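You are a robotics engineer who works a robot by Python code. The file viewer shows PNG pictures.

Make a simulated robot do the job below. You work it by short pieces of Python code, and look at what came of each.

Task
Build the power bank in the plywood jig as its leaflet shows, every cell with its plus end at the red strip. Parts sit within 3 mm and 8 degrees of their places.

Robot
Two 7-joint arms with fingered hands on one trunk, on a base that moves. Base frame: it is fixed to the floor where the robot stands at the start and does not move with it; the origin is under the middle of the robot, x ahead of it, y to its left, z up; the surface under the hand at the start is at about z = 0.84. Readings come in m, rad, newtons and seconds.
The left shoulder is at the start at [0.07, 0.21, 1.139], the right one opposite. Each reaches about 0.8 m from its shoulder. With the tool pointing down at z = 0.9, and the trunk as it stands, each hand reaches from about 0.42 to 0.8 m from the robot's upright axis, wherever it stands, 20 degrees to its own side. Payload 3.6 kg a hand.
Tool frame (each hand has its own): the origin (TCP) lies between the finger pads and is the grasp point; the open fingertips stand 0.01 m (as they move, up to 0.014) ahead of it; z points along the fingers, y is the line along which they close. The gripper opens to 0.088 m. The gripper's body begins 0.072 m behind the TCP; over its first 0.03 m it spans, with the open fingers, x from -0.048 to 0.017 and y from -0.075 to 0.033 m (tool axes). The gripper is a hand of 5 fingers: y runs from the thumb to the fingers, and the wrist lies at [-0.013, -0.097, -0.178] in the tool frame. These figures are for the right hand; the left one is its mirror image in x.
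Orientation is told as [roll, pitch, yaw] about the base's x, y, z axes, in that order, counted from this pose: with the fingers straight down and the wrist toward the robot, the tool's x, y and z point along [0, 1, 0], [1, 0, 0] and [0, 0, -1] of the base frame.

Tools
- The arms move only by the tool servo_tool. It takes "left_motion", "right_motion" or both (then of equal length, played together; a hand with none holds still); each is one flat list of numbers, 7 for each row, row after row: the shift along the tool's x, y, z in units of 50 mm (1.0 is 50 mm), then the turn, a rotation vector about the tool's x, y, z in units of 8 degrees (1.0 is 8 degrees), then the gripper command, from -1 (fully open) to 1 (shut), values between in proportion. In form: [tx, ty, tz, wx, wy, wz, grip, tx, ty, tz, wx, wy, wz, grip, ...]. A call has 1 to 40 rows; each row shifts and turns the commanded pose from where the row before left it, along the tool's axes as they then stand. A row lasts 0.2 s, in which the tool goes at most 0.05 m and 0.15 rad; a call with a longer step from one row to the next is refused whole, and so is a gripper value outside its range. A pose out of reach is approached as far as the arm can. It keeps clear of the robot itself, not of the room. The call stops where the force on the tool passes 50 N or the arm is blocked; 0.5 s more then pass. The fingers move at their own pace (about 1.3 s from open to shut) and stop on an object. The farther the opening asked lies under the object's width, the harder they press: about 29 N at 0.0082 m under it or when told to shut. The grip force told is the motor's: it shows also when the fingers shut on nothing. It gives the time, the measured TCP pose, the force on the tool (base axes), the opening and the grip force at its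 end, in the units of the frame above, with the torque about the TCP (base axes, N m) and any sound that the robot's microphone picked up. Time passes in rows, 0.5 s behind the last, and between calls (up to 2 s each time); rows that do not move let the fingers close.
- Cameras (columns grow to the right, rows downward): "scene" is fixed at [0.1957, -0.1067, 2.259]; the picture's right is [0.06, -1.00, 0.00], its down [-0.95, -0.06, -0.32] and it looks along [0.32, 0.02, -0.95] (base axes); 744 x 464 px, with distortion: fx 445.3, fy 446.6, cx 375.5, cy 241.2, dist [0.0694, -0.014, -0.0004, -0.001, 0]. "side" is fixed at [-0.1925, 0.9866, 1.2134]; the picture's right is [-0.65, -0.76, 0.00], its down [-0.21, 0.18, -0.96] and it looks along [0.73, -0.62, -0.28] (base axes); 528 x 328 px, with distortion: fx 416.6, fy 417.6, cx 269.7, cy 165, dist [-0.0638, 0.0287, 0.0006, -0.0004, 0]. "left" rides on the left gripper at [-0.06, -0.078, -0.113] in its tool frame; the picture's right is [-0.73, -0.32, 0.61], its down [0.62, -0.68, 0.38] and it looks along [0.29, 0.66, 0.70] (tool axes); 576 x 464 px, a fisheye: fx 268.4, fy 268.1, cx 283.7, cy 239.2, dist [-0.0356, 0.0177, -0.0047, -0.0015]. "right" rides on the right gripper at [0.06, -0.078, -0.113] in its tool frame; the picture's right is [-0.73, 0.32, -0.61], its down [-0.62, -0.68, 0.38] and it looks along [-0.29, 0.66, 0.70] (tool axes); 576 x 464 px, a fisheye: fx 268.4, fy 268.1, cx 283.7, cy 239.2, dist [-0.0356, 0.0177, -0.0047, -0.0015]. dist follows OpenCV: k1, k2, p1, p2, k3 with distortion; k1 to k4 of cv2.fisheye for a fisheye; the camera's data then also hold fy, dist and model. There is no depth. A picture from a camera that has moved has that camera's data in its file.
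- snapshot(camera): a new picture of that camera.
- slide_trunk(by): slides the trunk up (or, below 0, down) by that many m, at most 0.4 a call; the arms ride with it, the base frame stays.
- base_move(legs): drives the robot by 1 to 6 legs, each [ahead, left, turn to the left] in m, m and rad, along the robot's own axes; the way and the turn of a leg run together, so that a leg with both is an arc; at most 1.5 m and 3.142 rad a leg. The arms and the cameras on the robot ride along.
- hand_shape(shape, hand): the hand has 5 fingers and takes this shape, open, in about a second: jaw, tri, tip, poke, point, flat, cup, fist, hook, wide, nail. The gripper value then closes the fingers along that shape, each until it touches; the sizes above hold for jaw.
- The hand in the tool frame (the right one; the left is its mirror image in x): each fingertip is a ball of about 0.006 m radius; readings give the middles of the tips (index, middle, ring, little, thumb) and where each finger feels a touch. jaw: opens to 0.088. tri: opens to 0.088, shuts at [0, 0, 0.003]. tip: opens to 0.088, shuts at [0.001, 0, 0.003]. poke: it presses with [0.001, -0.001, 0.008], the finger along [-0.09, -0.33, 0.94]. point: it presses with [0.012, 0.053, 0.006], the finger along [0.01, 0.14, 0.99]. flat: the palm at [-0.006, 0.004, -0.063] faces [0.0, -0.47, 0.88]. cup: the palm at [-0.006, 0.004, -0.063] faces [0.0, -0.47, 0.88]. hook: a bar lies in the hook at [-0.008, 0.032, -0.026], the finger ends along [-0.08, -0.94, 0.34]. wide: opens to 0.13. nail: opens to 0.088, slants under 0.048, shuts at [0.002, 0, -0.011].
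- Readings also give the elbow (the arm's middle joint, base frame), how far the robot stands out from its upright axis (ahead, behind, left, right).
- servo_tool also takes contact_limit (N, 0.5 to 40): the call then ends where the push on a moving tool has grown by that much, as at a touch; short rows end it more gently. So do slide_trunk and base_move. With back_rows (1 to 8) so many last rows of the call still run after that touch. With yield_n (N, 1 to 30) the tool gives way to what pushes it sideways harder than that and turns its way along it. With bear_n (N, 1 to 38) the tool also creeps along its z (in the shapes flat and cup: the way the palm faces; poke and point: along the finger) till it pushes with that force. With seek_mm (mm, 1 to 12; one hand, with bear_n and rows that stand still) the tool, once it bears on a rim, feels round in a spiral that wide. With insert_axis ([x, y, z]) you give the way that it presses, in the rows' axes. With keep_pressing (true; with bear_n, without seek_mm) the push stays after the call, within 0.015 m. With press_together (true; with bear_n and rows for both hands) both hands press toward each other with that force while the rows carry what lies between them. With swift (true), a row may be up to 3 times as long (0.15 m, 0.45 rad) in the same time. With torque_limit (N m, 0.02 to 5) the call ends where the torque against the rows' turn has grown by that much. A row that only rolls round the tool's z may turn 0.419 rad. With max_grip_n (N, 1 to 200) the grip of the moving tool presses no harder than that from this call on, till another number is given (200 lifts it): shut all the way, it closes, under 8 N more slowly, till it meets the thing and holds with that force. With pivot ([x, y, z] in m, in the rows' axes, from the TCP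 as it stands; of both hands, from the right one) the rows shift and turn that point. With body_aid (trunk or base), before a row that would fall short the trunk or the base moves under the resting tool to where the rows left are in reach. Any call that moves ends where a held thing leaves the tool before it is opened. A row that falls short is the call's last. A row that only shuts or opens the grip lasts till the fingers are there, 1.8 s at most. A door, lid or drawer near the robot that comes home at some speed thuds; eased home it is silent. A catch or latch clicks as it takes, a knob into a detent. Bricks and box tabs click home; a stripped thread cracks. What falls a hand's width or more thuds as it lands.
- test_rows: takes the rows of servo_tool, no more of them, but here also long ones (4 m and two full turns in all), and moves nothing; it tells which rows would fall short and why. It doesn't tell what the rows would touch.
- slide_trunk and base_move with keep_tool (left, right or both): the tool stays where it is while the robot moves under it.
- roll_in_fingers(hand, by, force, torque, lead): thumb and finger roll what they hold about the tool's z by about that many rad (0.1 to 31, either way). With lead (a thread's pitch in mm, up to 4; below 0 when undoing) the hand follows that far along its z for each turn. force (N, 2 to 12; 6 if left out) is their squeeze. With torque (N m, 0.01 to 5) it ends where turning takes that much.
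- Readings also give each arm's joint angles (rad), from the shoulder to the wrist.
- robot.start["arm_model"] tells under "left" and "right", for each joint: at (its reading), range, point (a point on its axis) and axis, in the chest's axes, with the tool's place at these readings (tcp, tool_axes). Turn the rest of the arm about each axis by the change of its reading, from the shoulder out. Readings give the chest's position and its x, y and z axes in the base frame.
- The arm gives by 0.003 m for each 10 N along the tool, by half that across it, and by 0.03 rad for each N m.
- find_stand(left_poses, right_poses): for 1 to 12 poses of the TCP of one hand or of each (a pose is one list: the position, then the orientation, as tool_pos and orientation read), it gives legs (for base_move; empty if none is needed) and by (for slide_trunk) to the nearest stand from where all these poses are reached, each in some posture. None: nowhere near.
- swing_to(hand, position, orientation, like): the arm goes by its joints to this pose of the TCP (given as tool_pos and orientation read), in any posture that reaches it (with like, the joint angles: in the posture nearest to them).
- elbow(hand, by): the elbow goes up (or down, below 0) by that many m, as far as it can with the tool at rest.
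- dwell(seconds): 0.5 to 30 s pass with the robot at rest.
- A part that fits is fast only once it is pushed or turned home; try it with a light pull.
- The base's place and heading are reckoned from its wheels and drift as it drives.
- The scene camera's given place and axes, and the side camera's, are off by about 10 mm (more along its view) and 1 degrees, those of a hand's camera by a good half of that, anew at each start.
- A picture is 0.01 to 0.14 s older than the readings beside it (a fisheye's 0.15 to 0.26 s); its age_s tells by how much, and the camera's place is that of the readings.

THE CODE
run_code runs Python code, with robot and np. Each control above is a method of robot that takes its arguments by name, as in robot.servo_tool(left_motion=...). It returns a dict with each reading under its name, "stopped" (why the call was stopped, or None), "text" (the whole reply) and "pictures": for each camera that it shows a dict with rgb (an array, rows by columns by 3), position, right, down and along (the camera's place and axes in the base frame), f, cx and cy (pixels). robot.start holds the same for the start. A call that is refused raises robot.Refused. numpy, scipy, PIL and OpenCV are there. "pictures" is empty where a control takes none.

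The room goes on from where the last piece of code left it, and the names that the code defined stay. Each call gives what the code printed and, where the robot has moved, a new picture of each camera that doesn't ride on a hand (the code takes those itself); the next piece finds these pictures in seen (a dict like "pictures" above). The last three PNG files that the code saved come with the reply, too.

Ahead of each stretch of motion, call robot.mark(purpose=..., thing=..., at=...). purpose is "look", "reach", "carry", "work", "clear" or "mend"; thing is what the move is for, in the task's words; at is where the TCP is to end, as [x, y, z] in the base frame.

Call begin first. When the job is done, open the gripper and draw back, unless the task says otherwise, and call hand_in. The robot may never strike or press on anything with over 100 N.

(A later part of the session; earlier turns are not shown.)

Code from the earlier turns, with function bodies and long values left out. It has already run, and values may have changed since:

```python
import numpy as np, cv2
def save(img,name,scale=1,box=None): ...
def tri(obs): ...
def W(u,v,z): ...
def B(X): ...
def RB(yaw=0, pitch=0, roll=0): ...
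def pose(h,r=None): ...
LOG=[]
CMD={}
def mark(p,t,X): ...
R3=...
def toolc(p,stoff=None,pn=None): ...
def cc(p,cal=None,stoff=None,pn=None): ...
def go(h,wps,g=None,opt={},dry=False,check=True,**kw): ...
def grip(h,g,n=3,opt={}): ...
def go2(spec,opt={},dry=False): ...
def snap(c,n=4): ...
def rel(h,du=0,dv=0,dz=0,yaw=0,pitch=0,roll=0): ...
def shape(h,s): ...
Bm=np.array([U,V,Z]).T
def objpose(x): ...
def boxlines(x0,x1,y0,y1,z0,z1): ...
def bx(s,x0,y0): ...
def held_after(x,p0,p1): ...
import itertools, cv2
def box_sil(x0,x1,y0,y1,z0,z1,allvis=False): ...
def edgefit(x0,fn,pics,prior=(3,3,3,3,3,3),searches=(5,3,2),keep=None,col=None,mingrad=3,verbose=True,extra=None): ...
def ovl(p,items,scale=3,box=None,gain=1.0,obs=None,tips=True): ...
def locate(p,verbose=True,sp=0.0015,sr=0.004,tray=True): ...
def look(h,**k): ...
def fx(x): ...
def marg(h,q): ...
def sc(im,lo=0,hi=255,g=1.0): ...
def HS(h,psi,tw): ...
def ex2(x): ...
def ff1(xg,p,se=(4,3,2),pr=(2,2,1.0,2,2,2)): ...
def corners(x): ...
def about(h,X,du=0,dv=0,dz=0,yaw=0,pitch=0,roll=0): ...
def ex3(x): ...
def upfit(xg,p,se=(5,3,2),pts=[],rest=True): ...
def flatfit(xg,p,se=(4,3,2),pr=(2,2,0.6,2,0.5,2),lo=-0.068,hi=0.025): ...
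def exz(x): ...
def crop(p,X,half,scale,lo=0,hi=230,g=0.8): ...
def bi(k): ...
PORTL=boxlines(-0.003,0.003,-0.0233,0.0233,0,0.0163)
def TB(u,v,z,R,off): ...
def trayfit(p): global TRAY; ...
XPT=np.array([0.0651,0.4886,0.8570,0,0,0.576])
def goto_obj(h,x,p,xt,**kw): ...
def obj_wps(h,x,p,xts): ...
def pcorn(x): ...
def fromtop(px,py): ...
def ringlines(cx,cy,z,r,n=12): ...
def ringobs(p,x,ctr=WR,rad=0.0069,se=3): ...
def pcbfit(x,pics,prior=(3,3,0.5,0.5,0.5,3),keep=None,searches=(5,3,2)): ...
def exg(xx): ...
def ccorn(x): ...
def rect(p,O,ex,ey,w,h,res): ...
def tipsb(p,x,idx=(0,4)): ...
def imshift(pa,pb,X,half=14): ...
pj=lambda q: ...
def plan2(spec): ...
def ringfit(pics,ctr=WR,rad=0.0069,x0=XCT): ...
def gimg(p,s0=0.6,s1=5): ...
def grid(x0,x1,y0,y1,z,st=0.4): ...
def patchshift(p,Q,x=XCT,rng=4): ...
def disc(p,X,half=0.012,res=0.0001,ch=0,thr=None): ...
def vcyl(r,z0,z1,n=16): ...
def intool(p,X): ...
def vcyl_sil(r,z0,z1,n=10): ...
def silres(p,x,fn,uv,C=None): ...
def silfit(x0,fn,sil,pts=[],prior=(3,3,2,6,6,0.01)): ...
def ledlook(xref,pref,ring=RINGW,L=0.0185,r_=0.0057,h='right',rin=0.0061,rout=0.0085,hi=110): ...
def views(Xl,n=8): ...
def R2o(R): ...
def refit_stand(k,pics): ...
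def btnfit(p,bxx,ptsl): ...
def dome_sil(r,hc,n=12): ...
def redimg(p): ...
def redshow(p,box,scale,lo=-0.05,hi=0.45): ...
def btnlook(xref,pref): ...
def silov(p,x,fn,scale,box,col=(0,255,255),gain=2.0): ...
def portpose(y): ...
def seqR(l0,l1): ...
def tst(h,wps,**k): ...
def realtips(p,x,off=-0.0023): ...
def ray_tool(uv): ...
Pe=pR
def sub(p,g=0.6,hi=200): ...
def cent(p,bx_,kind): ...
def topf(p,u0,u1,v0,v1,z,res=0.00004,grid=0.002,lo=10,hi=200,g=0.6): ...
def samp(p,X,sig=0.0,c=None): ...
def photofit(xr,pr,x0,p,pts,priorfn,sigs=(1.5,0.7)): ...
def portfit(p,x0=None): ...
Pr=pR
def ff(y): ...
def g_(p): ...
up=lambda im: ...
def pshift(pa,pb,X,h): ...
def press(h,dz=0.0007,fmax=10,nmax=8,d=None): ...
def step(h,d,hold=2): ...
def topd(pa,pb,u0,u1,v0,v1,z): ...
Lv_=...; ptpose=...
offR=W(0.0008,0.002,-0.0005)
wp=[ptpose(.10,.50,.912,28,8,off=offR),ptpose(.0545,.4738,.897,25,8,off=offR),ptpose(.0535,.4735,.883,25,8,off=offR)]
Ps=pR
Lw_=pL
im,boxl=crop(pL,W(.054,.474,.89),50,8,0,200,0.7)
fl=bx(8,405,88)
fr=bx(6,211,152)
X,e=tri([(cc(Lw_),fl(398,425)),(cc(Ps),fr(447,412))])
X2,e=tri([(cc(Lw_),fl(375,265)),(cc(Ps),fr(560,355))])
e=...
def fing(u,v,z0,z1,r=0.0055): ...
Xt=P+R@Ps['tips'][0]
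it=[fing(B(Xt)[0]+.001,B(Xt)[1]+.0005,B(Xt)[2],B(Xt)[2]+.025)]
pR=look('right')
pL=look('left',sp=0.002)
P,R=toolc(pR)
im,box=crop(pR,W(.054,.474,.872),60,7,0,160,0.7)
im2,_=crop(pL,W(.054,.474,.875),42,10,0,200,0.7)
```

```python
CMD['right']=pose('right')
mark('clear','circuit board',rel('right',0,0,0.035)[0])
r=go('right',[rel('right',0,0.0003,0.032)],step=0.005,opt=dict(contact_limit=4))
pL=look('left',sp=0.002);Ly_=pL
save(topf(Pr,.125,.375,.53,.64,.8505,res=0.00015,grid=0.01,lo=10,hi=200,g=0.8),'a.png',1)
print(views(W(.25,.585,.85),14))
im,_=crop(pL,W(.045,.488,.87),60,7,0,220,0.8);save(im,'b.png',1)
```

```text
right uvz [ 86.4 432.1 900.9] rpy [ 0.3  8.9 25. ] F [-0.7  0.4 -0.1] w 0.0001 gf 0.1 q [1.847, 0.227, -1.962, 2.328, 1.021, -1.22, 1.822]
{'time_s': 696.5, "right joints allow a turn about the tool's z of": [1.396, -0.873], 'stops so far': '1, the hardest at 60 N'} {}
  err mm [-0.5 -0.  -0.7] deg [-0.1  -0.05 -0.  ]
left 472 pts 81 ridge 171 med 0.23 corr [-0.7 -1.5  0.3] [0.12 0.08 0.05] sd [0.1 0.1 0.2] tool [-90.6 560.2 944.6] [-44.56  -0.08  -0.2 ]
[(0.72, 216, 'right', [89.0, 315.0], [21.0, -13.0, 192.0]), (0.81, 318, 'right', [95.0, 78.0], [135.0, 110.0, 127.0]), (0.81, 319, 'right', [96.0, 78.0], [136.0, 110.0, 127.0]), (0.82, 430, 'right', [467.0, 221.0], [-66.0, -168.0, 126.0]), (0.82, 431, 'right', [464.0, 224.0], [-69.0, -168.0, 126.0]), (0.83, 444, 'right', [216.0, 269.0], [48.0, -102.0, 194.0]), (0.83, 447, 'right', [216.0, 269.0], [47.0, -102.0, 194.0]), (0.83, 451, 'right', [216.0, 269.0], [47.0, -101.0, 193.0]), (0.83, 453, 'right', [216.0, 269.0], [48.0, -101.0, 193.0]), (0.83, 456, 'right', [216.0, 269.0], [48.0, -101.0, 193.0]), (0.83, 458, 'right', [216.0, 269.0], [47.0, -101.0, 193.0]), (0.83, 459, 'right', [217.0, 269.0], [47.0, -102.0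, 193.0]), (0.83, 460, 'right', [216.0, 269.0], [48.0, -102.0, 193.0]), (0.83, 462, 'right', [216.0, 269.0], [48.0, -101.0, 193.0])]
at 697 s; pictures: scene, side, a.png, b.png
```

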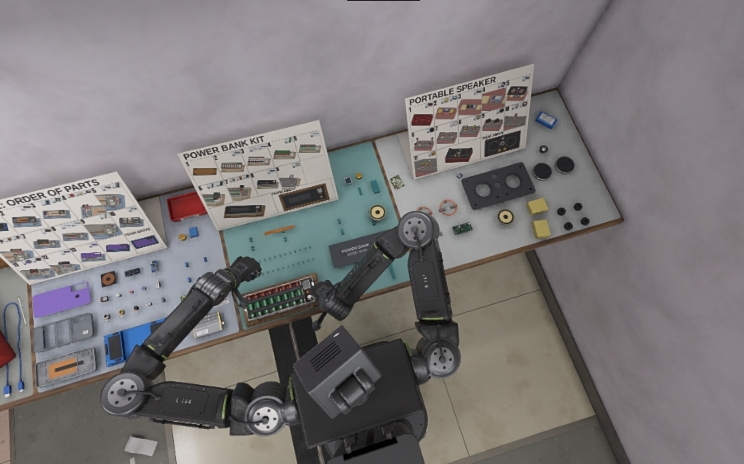

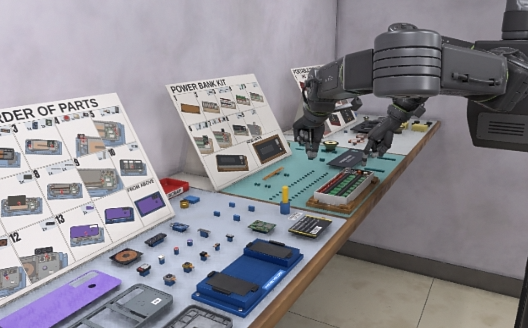

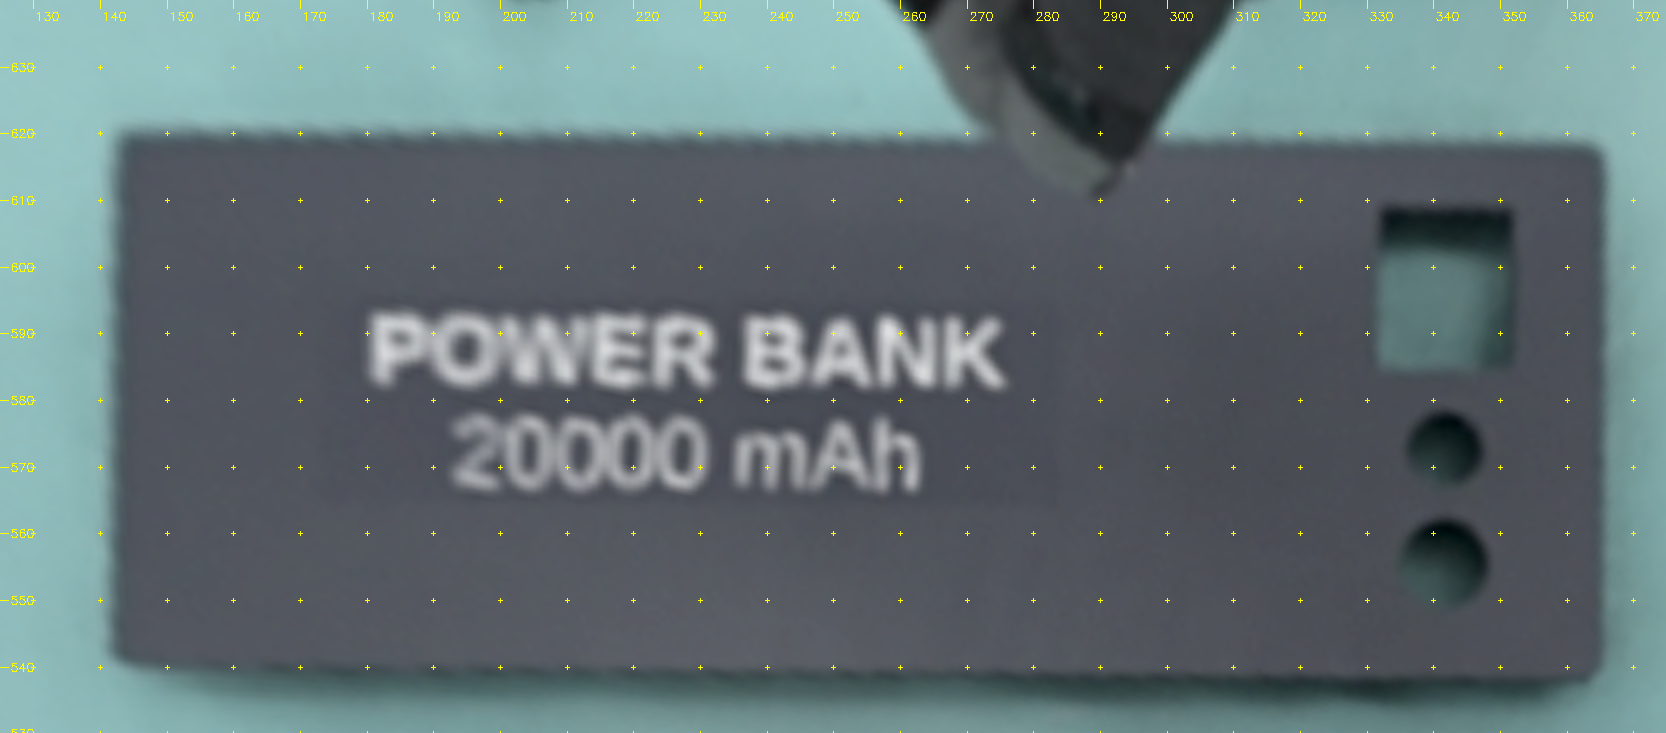

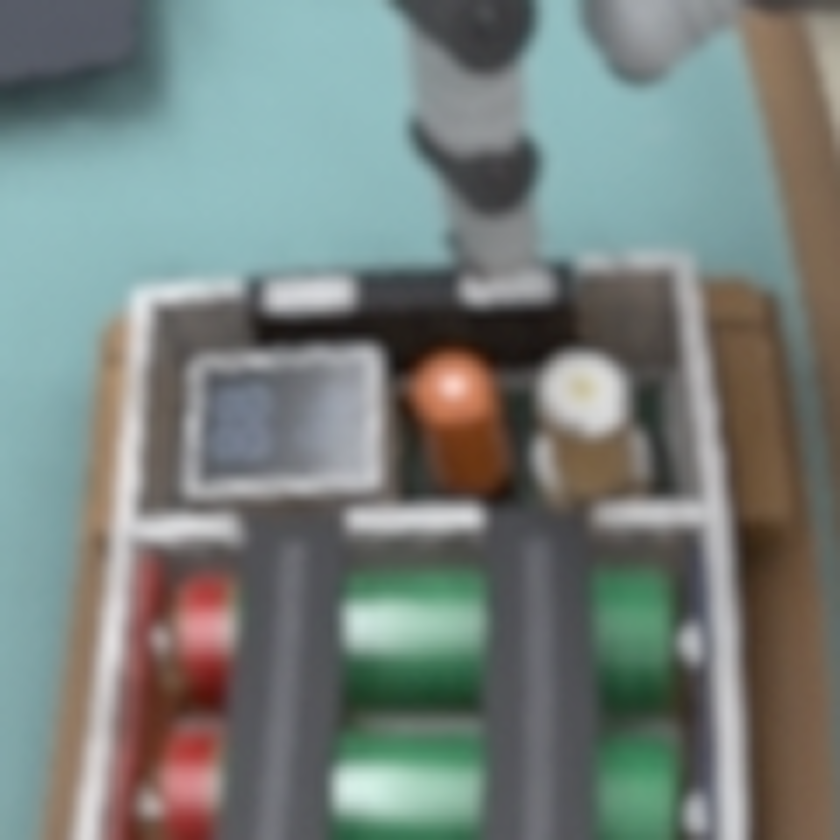

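```python
HL,HW=0.1108,0.0402
LIDF=box_sil(-HL,HL,-HW,HW,-0.002,0)
x0=np.array([.254,.5793,.851,0,0,-0.5])
pics=[Pr,LOG[421],LOG[422],Pe,Lv_]
XL=edgefit(x0,LIDF,pics,prior=(2,2,2,.5,.2,1),searches=(3,2,1.5))
LIDL=boxlines(-HL,HL,-HW,HW,-0.002,0)
ims=[]
for p,X,h in ((Pe,W(.16,.545,.848),50),(LOG[420],W(.15,.56,.848),50),(Lv_,W(.15,.56,.848),35),(LOG[318],W(.35,.61,.848),45)):
    im,b_=crop(p,X,h,1,0,200,0.6);ims.append(cv2.resize(im,(600,600),interpolation=cv2.INTER_CUBIC));print(np.round(B(cc(p)['position'])*1000))
save(np.vstack([np.hstack(ims[:2]),np.hstack(ims[2:])]),'a.png',1)
sd=snap('side',12);im,b_=crop(sd,W(.25,.58,.85),45,12,0,220,0.8);save(im,'b.png',1)
save(sc(R3['rgb'],0,230,1.0),'c.png',2)
```

```text
fit [254.39 579.29 852.31  -1.92   0.15  -0.41] sd [0.09 0.08 0.12 0.11 0.07 0.06] n [253, 212, 164, 122, 82] med 0.2
[184. 417. 976.]
[ 149.  552. 1006.]
[-107.  456. 1066.]
[385. 695. 977.]
at 697 s; pictures: a.png, b.png, c.png
```

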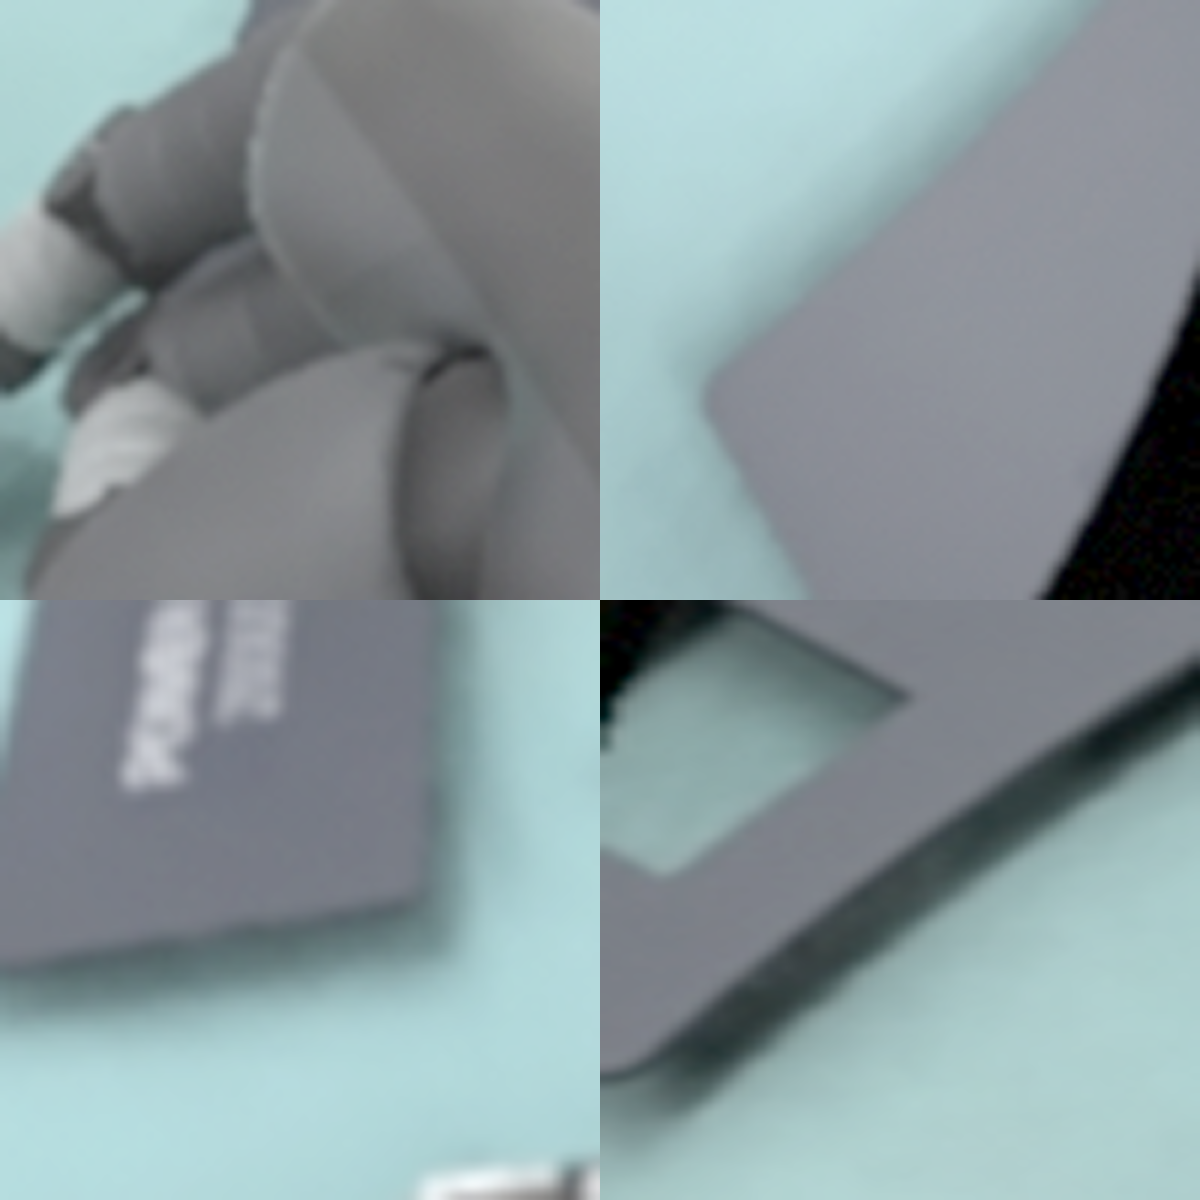

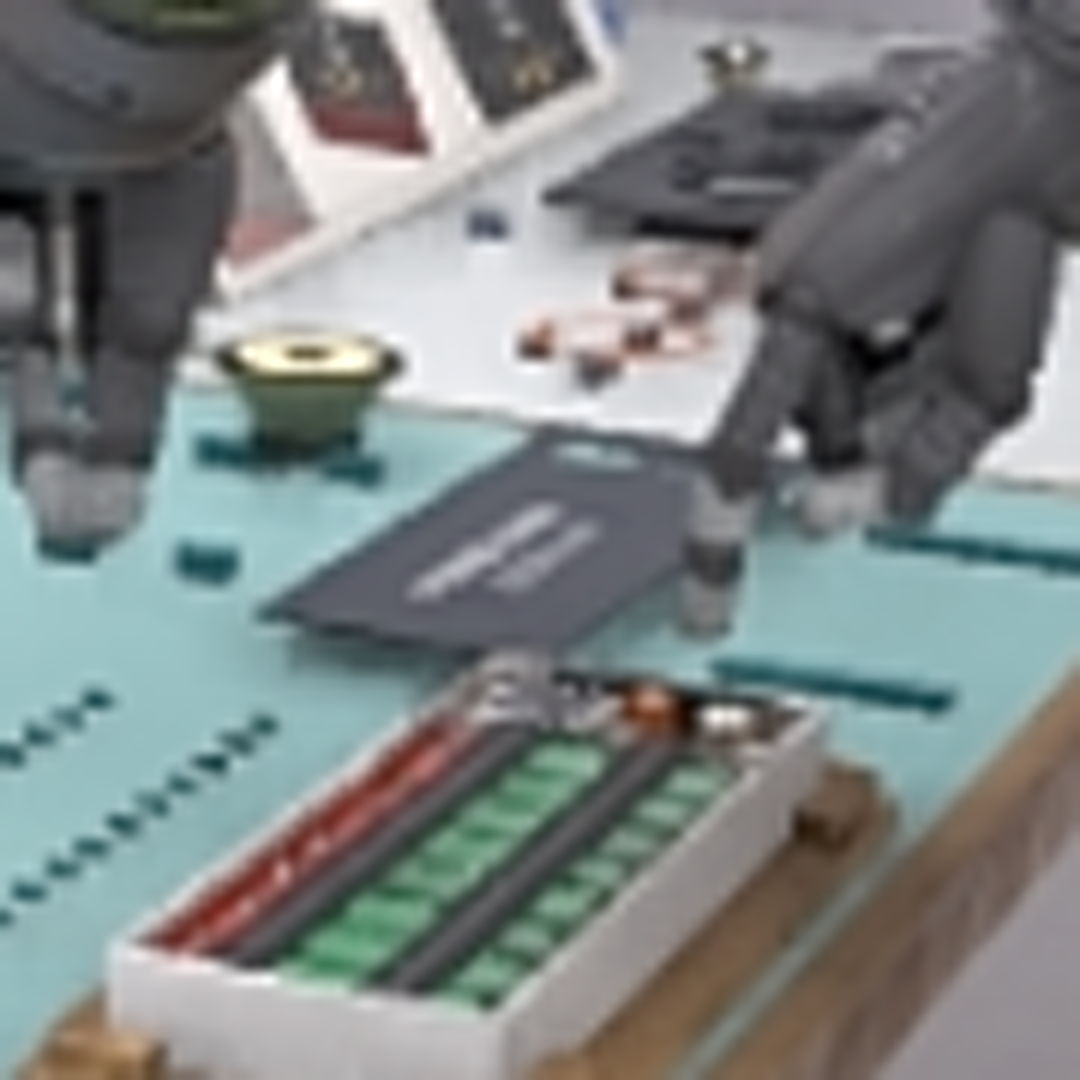

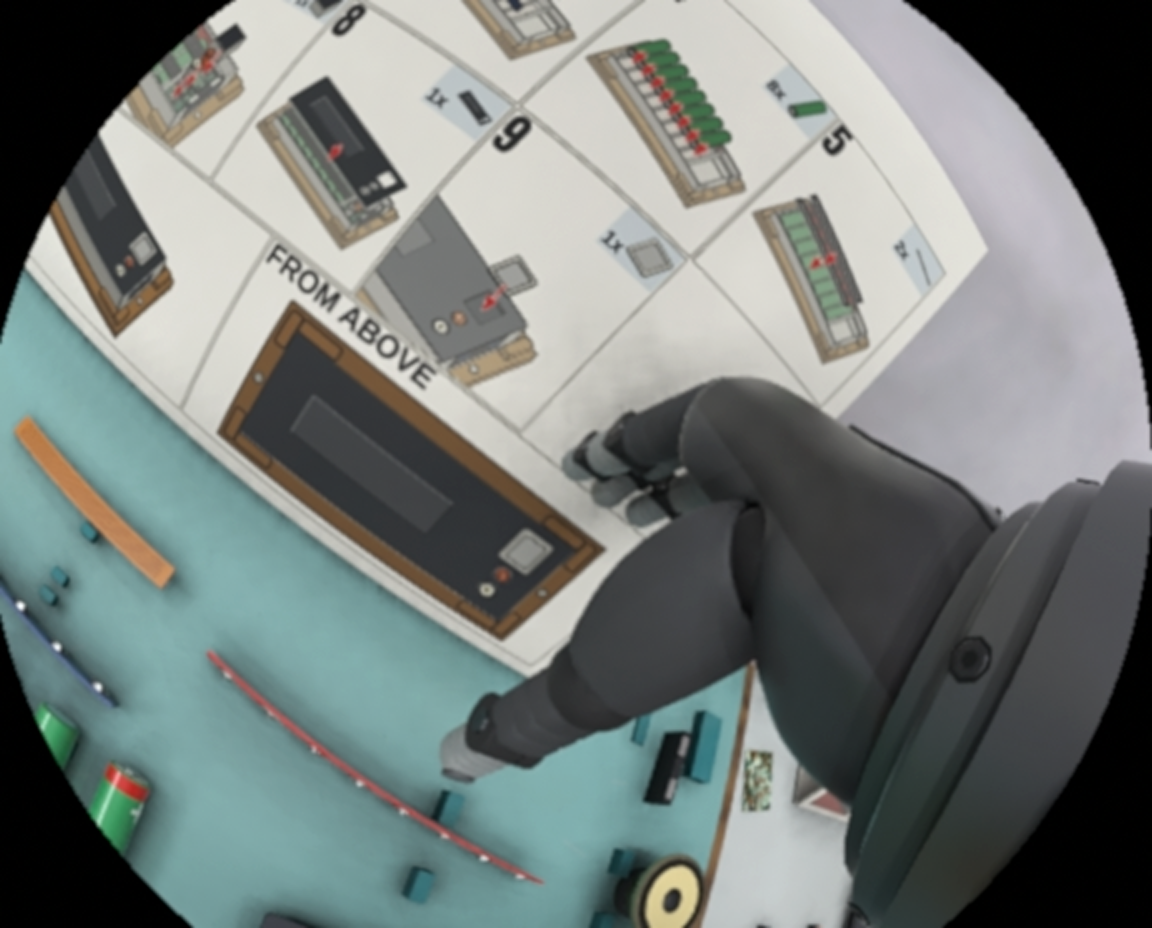

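```python
for pid in (216,318): locate(LOG[pid],sp=0.002,verbose=True)
pics=[Pr,LOG[421],LOG[422],LOG[420],Lv_,LOG[318],LOG[216]]
best=[]
for th in (0.001,0.002,0.003):
    for hw in (0.0395,0.0402):
        print(th,hw,end=' ');x=edgefit(XL,box_sil(-HL,HL,-hw,hw,-th,0),pics,prior=(2,2,2,2,.5,1),searches=(2,1.5))
ims=[topf(p,.322,.372,.535,.625,.852,res=0.00012,grid=0.01,lo=10,hi=200,g=0.8) for p in (Pr,LOG[421],LOG[216],LOG[318])]
save(np.hstack(ims),'a.png',1)
```

```text
right 216 pts 28 ridge 0 med None corr [ 2.5  2.1 -0.1] [0.15 0.03 0.3 ] sd [0.2 0.1 0.4] tool [326.2 645.2 922.5] [ 0.01 -0.1   0.23]
right 318 pts 61 ridge 0 med None corr [-0.1  0.9 -0.1] [-0.03  0.03  0.28] sd [0.2 0.2 0.2] tool [322.  761.6 858. ] [80.95  0.02  0.17]
0.001 0.0395 fit [253.91 578.94 852.18  -0.24  -0.05  -0.55] sd [0.07 0.03 0.06 0.09 0.05 0.03] n [250, 210, 165, 56, 81, 177, 254] med 0.21
0.001 0.0402 fit [253.71 578.77 852.46  -1.11  -0.23  -0.52] sd [0.06 0.03 0.07 0.1  0.05 0.03] n [255, 213, 164, 73, 85, 175, 254] med 0.32
0.002 0.0395 fit [253.72 578.88 852.6   -0.48  -0.25  -0.61] sd [0.06 0.03 0.06 0.1  0.05 0.03] n [250, 212, 164, 57, 82, 175, 254] med 0.24
0.002 0.0402 fit [253.87 579.03 852.53  -2.09   0.03  -0.42] sd [0.07 0.04 0.08 0.11 0.06 0.03] n [253, 213, 164, 72, 82, 95, 254] med 0.27
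0.003 0.0395 fit [253.54 578.87 853.01  -0.82  -0.48  -0.68] sd [0.06 0.04 0.07 0.11 0.05 0.03] n [250, 211, 161, 57, 75, 173, 253] med 0.29
0.003 0.0402 fit [253.77 579.15 852.92  -2.98   0.04  -0.43] sd [0.07 0.04 0.08 0.11 0.06 0.03] n [251, 210, 163, 72, 80, 31, 253] med 0.26
at 697 s; pictures: a.png
```

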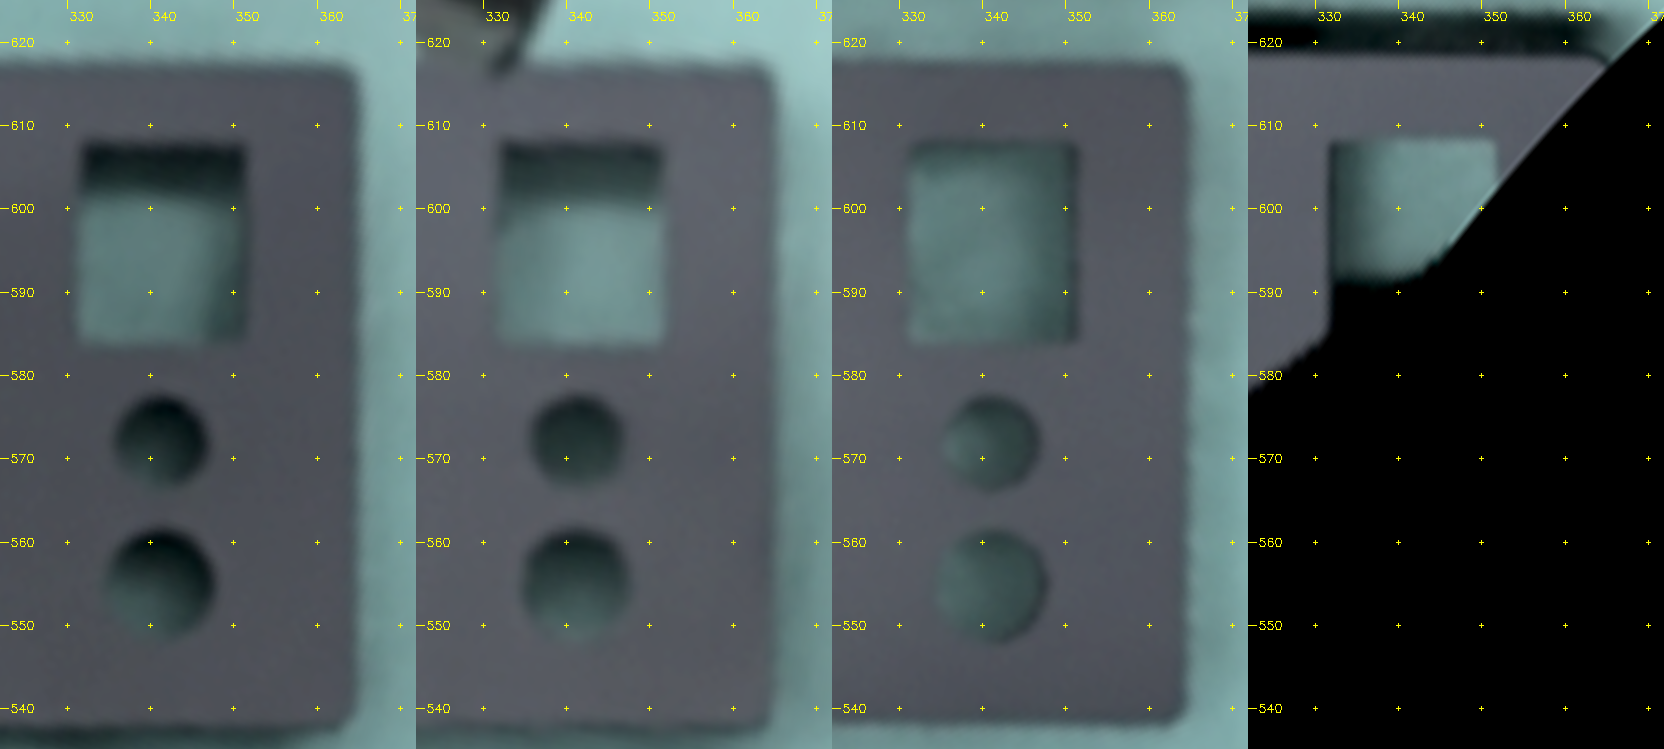

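```python
XL0=np.array([.2539,.5789,.8522,0,0,-0.55]);HW=0.0397
LIDF=box_sil(-HL,HL,-HW,HW,-0.0014,0)
LIDL=boxlines(-HL,HL,-HW,HW,-0.0014,0)+boxlines(.0774,.0975,.0057,.0299,0,0)+ringlines(.0875,-.0232,0,.0067,16)+ringlines(.0875,-.0061,0,.0056,16)
offR=W(0.001,0.001,-0.0006)
tg=(W(.2512,.5789,.874)+offR,RB(-0.5))
mark('reach','lid',tg[0]-W(0,0,.021))
r=shape('right','tri')
wp=[(W(.13,.49,.915),RB(15,4)),(tg[0]+W(-0.005,-0.005,.022),RB(0)),tg]
r=go('right',wp,blend=0.015,hold=1)
pR=look('right');Pu=pR
print(pR['tips'],[np.round(t,1) for t in tipsb(pR,XL0,(0,1,4))])
save(ovl(pR,[(objpose(XL0),LIDL,(0,255,0))],2,None,1.3),'a.png',1)
```

```text
right uvz [ 86.2 432.3 900.9] rpy [ 0.3  8.9 25. ] F [ 1.3 -0.4  0.2] w 0.0795 gf 0.1 q [1.847, 0.227, -1.962, 2.327, 1.021, -1.218, 1.822]
{'time_s': 697.4, 'stops so far': '1, the hardest at 60 N'} {}
  tips [[0.0081, 0.0473, 0.0027], [-0.0082, 0.0421, 0.0034], [-0.021, -0.0057, -0.048], [-0.0302, -0.0068, -0.0529], [0.0026, -0.0442, 0.0033]]
right uvz [252.5 582.8 874.5] rpy [-0.   0.2 -0.5] F [-0.7 -0.6  0.3] w 0.0819 gf 0.2 q [1.868, 0.688, -2.224, 2.185, 0.763, -1.101, 1.803]
{'time_s': 699.6, "right joints allow a turn about the tool's z of": [1.92, -0.873], 'stops so far': '1, the hardest at 60 N'} {}
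  err mm [0.3 2.9 1.1] deg [-0.17  0.    0.04]
right 474 pts 27 ridge 0 med None corr [2.2 0.4 1.1] [-0.03  0.03  0.04] sd [0.4 0.2 0.7] tool [251.4 582.3 874.8] [-0.24  0.17  0.05]
[[ 0.0081  0.0473  0.0027]
 [-0.008   0.0498  0.0018]
 [-0.0212 -0.006  -0.0466]
 [-0.0311 -0.0075 -0.0516]
 [ 0.     -0.0494  0.0013]] [array([-10.9,  50.6,  19.8]), array([ 5.2, 53.2, 20.7]), array([ -2.3, -46. ,  21.5])]
at 700 s; pictures: scene, side, a.png
```

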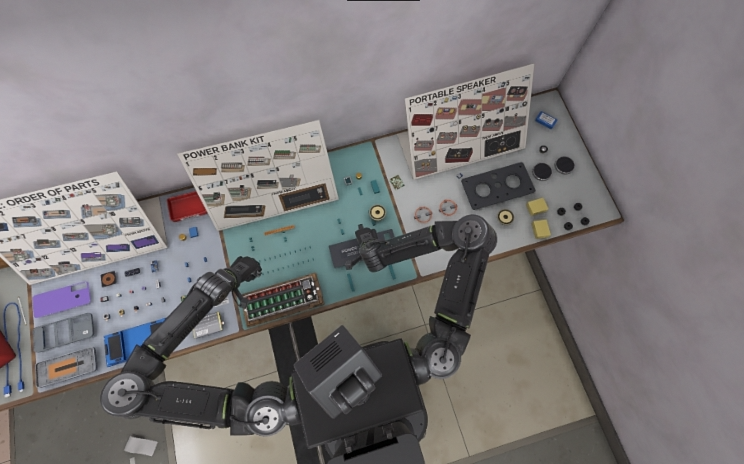

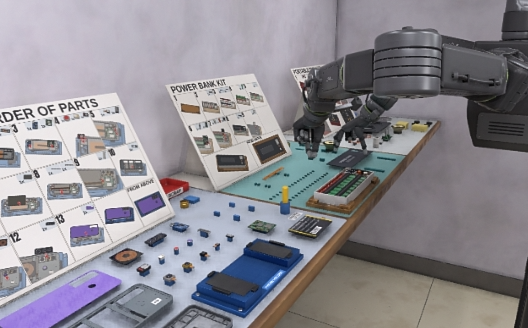

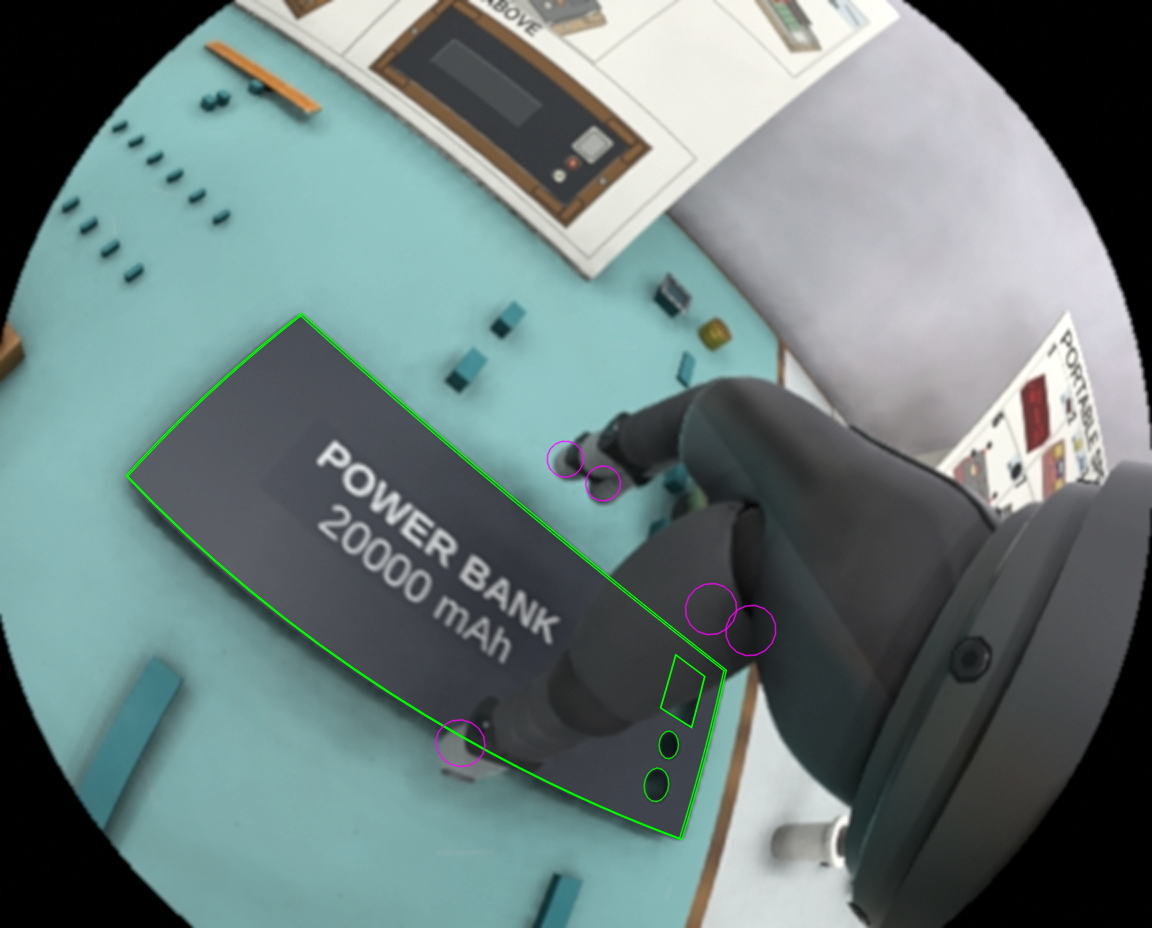

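```python
CMD['right']=pose('right')
r=go('right',[rel('right',0.0003,-0.003,-0.008,pitch=-0.6),rel('right',0.0003,-0.003,-0.0228,pitch=-0.6)],step=0.005,blend=0.003,hold=1,opt=dict(contact_limit=2))
pR=look('right',sp=0.002);Pv=pR
XL1=edgefit(XL0,LIDF,[pR],prior=(1.5,1.5,1,.3,.3,.5),searches=(3,2))
print([np.round(t,1) for t in tipsb(pR,XL1,(0,1,4))])
save(ovl(pR,[(objpose(XL1),LIDL,(0,255,0))],3,(150,170,400,440),1.5),'a.png',1)
```

```text
right uvz [255.1 577.6 851.1] rpy [-0.2 -0.5 -0.4] F [0.2 0.2 0.2] w 0.083 gf 0.1 q [1.752, 0.703, -2.189, 2.175, 0.66, -1.138, 1.815]
{'time_s': 704.1, "right joints allow a turn about the tool's z of": [1.92, -0.873], 'stops so far': '1, the hardest at 60 N'} {}
  err mm [ 2.4 -2.2 -0.6] deg [ 0.03 -0.23  0.06]
right 475 pts 23 ridge 0 med None corr [2.3 0.2 1.5] [-0.07  0.07 -0.06] sd [0.5 0.1 0.7] tool [252.  578.7 852. ] [-0.33 -0.26 -0.14]
fit [253.43 578.15 852.95  -0.04  -0.08  -0.37] sd [0.17 0.08 0.14 0.17 0.13 0.07] n [287] med 0.09
[array([-9. , 50.4, -2.4]), array([ 6.5, 50.3, -2.5]), array([ -1.4, -48.9,  -2.5])]
at 704 s; pictures: scene, side, a.png
```

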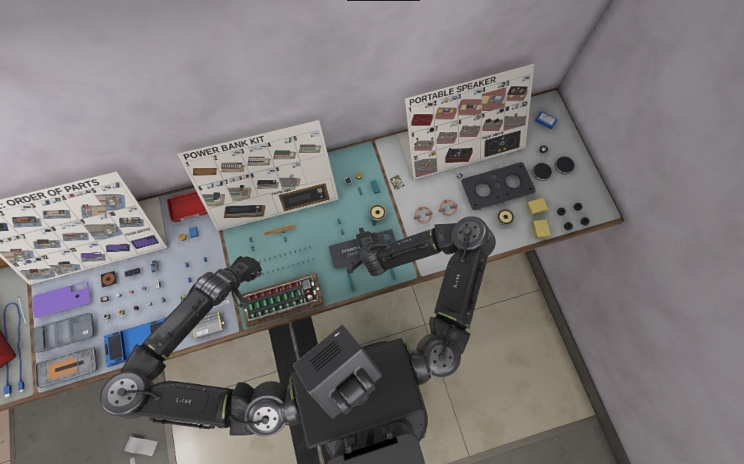

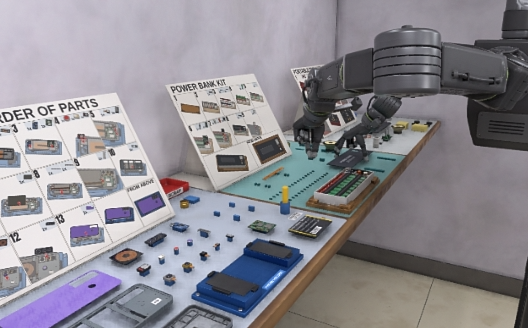

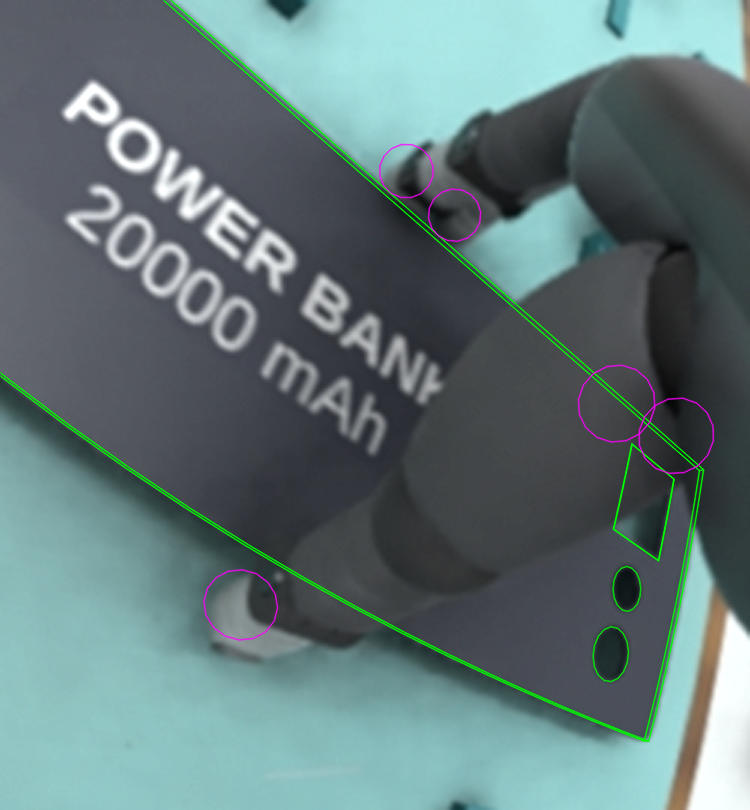

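```python
r=grip('right',1.0,3,dict(max_grip_n=7))
pR=look('right',sp=0.002);Pw=pR
XL2=edgefit(XL1,LIDF,[pR],prior=(1.5,1.5,1,1,1,2),searches=(4,3,2))
print([np.round(t,1) for t in tipsb(pR,XL2,(0,1,4))])
save(ovl(pR,[(objpose(XL2),LIDL,(0,255,0))],3,(150,170,400,440),1.5),'a.png',1)
```

```text
right uvz [255.3 577.6 851.1] rpy [-0.2 -0.5 -0.4] F [0.1 0.1 0.3] w 0.073 gf 6.9 q [1.752, 0.703, -2.189, 2.175, 0.66, -1.136, 1.815]
{'time_s': 705.8, "right joints allow a turn about the tool's z of": [1.92, -0.873], 'stops so far': '1, the hardest at 60 N'} {'left_mean force': [0.13, 0.0, 0.14], 'right_mean force': [-0.13, 0.01, -0.12], 'right_touch': [[0.0074, 0.0409, -0.0013], [-0.0082, 0.0415, -0.0002], None, None, [0.0, -0.0386, -0.0002]]}
  tips [[0.007, 0.0447, 0.0035], [-0.0078, 0.0442, 0.0033], [-0.0212, -0.0058, -0.0532], [-0.0314, -0.0055, -0.0582], [0.0005, -0.0431, 0.0021]]
right 476 pts 23 ridge 0 med None corr [ 1.7 -0.3  0.1] [ 0.03 -0.1   0.01] sd [0.5 0.1 0.7] tool [252.3 578.  850.5] [-0.26 -0.44 -0.09]
fit [253.78 578.46 853.08   0.89  -0.29   0.02] sd [0.21 0.09 0.15 0.21 0.16 0.07] n [287] med 0.09
[array([-8.3, 44.2, -6.3]), array([ 6.5, 43.7, -6.2]), array([ -2.2, -43.6,  -4.3])]
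at 706 s; pictures: scene, side, a.png
```

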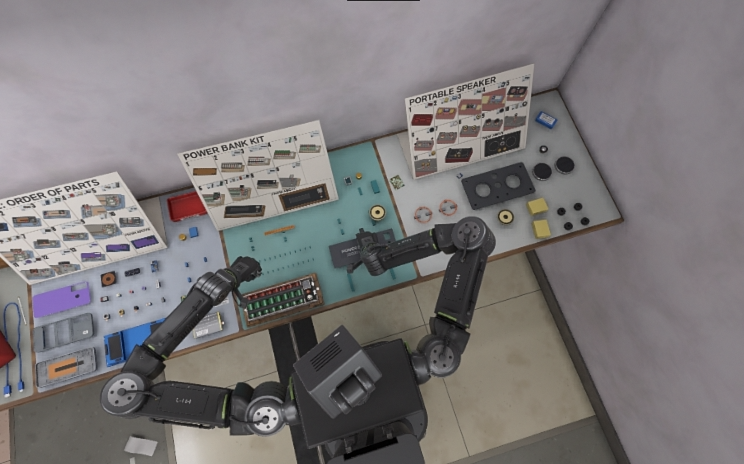

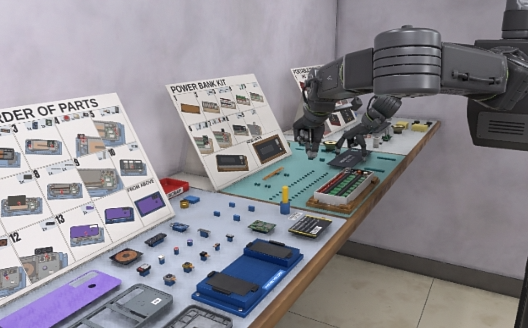

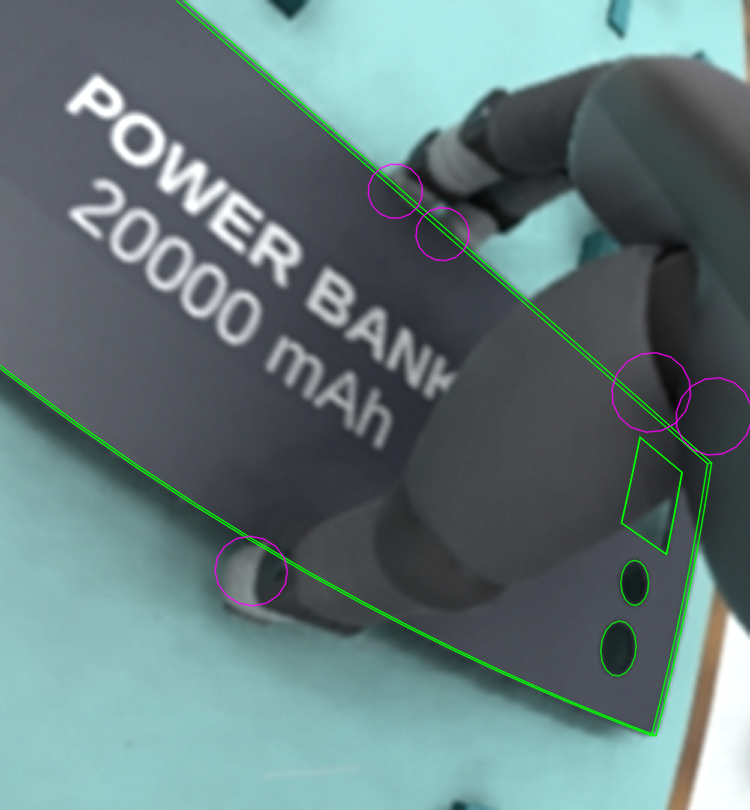

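```python
XLT=np.array([-.0429,.4874,.8752,0,0,0.576])
wps=obj_wps('right',XL2,Pw,[[.2538,.5785,.875,0.5,-0.2,0],[.225,.568,.905,0,0,0.1],[-.02,.494,.908,0,0,0.55],[-.0429,.4874,.899,0,0,0.576],[-.0429,.4874,.890,0,0,0.576]])
CMD['left']=pose('left')
spec={'right':dict(wps=wps,step=0.025,blend=0.012,hold=1),'left':dict(wps=[(W(-.155,.562,.945),RB(-48))],step=0.012)}
mark('carry','lid',wps[-1][0]-W(0,0,.01))
r=go2(spec)
pR=look('right',sp=0.002,tray=False);Px=pR;pL=look('left',sp=0.002,tray=False);Lz_=pL
xg=held_after(XL2,Pw,pR);print(fx(xg))
XL3=edgefit(xg,LIDF,[pR,pL],prior=(2,2,2,2,2,2),searches=(4,3,2))
save(ovl(pR,[(objpose(XL3),LIDL,(0,255,0))],2,None,1.3),'a.png',1);save(ovl(pL,[(objpose(XL3),LIDL,(0,255,0))],2,None,1.3,tips=False),'b.png',1)
```

```text
(array([255.3, 577.7, 873. ]), array([-0.43, -0.07, -0.14]))
   (array([226.5, 567.1, 903. ]), array([-0.33,  0.43,  0.06]))
   (array([-18.5, 493.1, 906. ]), array([0.12, 0.43, 0.06]))
   (array([-41.4, 486.5, 897. ]), array([0.14, 0.43, 0.06]))
   (array([-41.4, 486.5, 888. ]), array([0.14, 0.43, 0.06]))
right uvz [-42.4 488.6 888.4] rpy [0.2 0.5 0.2] F [-0.1  0.4 -0.6] w 0.0723 gf 7.6 q [1.792, -0.265, -1.939, 1.751, 1.121, -1.407, 2.129]
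left uvz [-154.7  561.7  946. ] rpy [  0.1   0.2 -47.7] F [ 0.2  0.2 -0.7] w 0.0 gf 5.1 q [2.012, 1.386, -2.098, 2.047, 1.752, -0.826, -0.265]
{'time_s': 710.5, "left joints allow a turn about the tool's z of": [1.396, -2.094], "right joints allow a turn about the tool's z of": [0.175, -1.396], 'stops so far': '1, the hardest at 60 N'} {'right_touch': [[0.0079, 0.0423, -0.0012], [-0.0075, 0.0426, -0.0008], None, None, [-0.0001, -0.0382, 0.0003]]}
   right err mm [-0.9  2.   0.4] deg [-0.09  0.17  0.08]
   left err mm [ 0.3 -0.3  1. ] deg [-0.07  0.17  0.33]
right 477 pts 110 ridge 0 med None corr [1.6 0.2 1. ] [0.05 0.05 0.05] sd [0.1 0.3 0.4] tool [-44.1 487.5 889.1] [0.47 0.57 0.33]
left 478 pts 85 ridge 0 med None corr [-0.2 -0.9  0.2] [ 0.13 -0.1   0.09] sd [0.3 0.2 0.6] tool [-155.8  561.6  946. ] [-47.52   0.29   0.11]
[-42.6 488.  891.6  -0.1   0.1   0.7]
fit [-43.55 487.8  888.38   1.6   -0.51   1.26] sd [0.08 0.07 0.14 0.23 0.1  0.06] n [190, 152] med 0.37
at 711 s; pictures: scene, side, a.png, b.png
```

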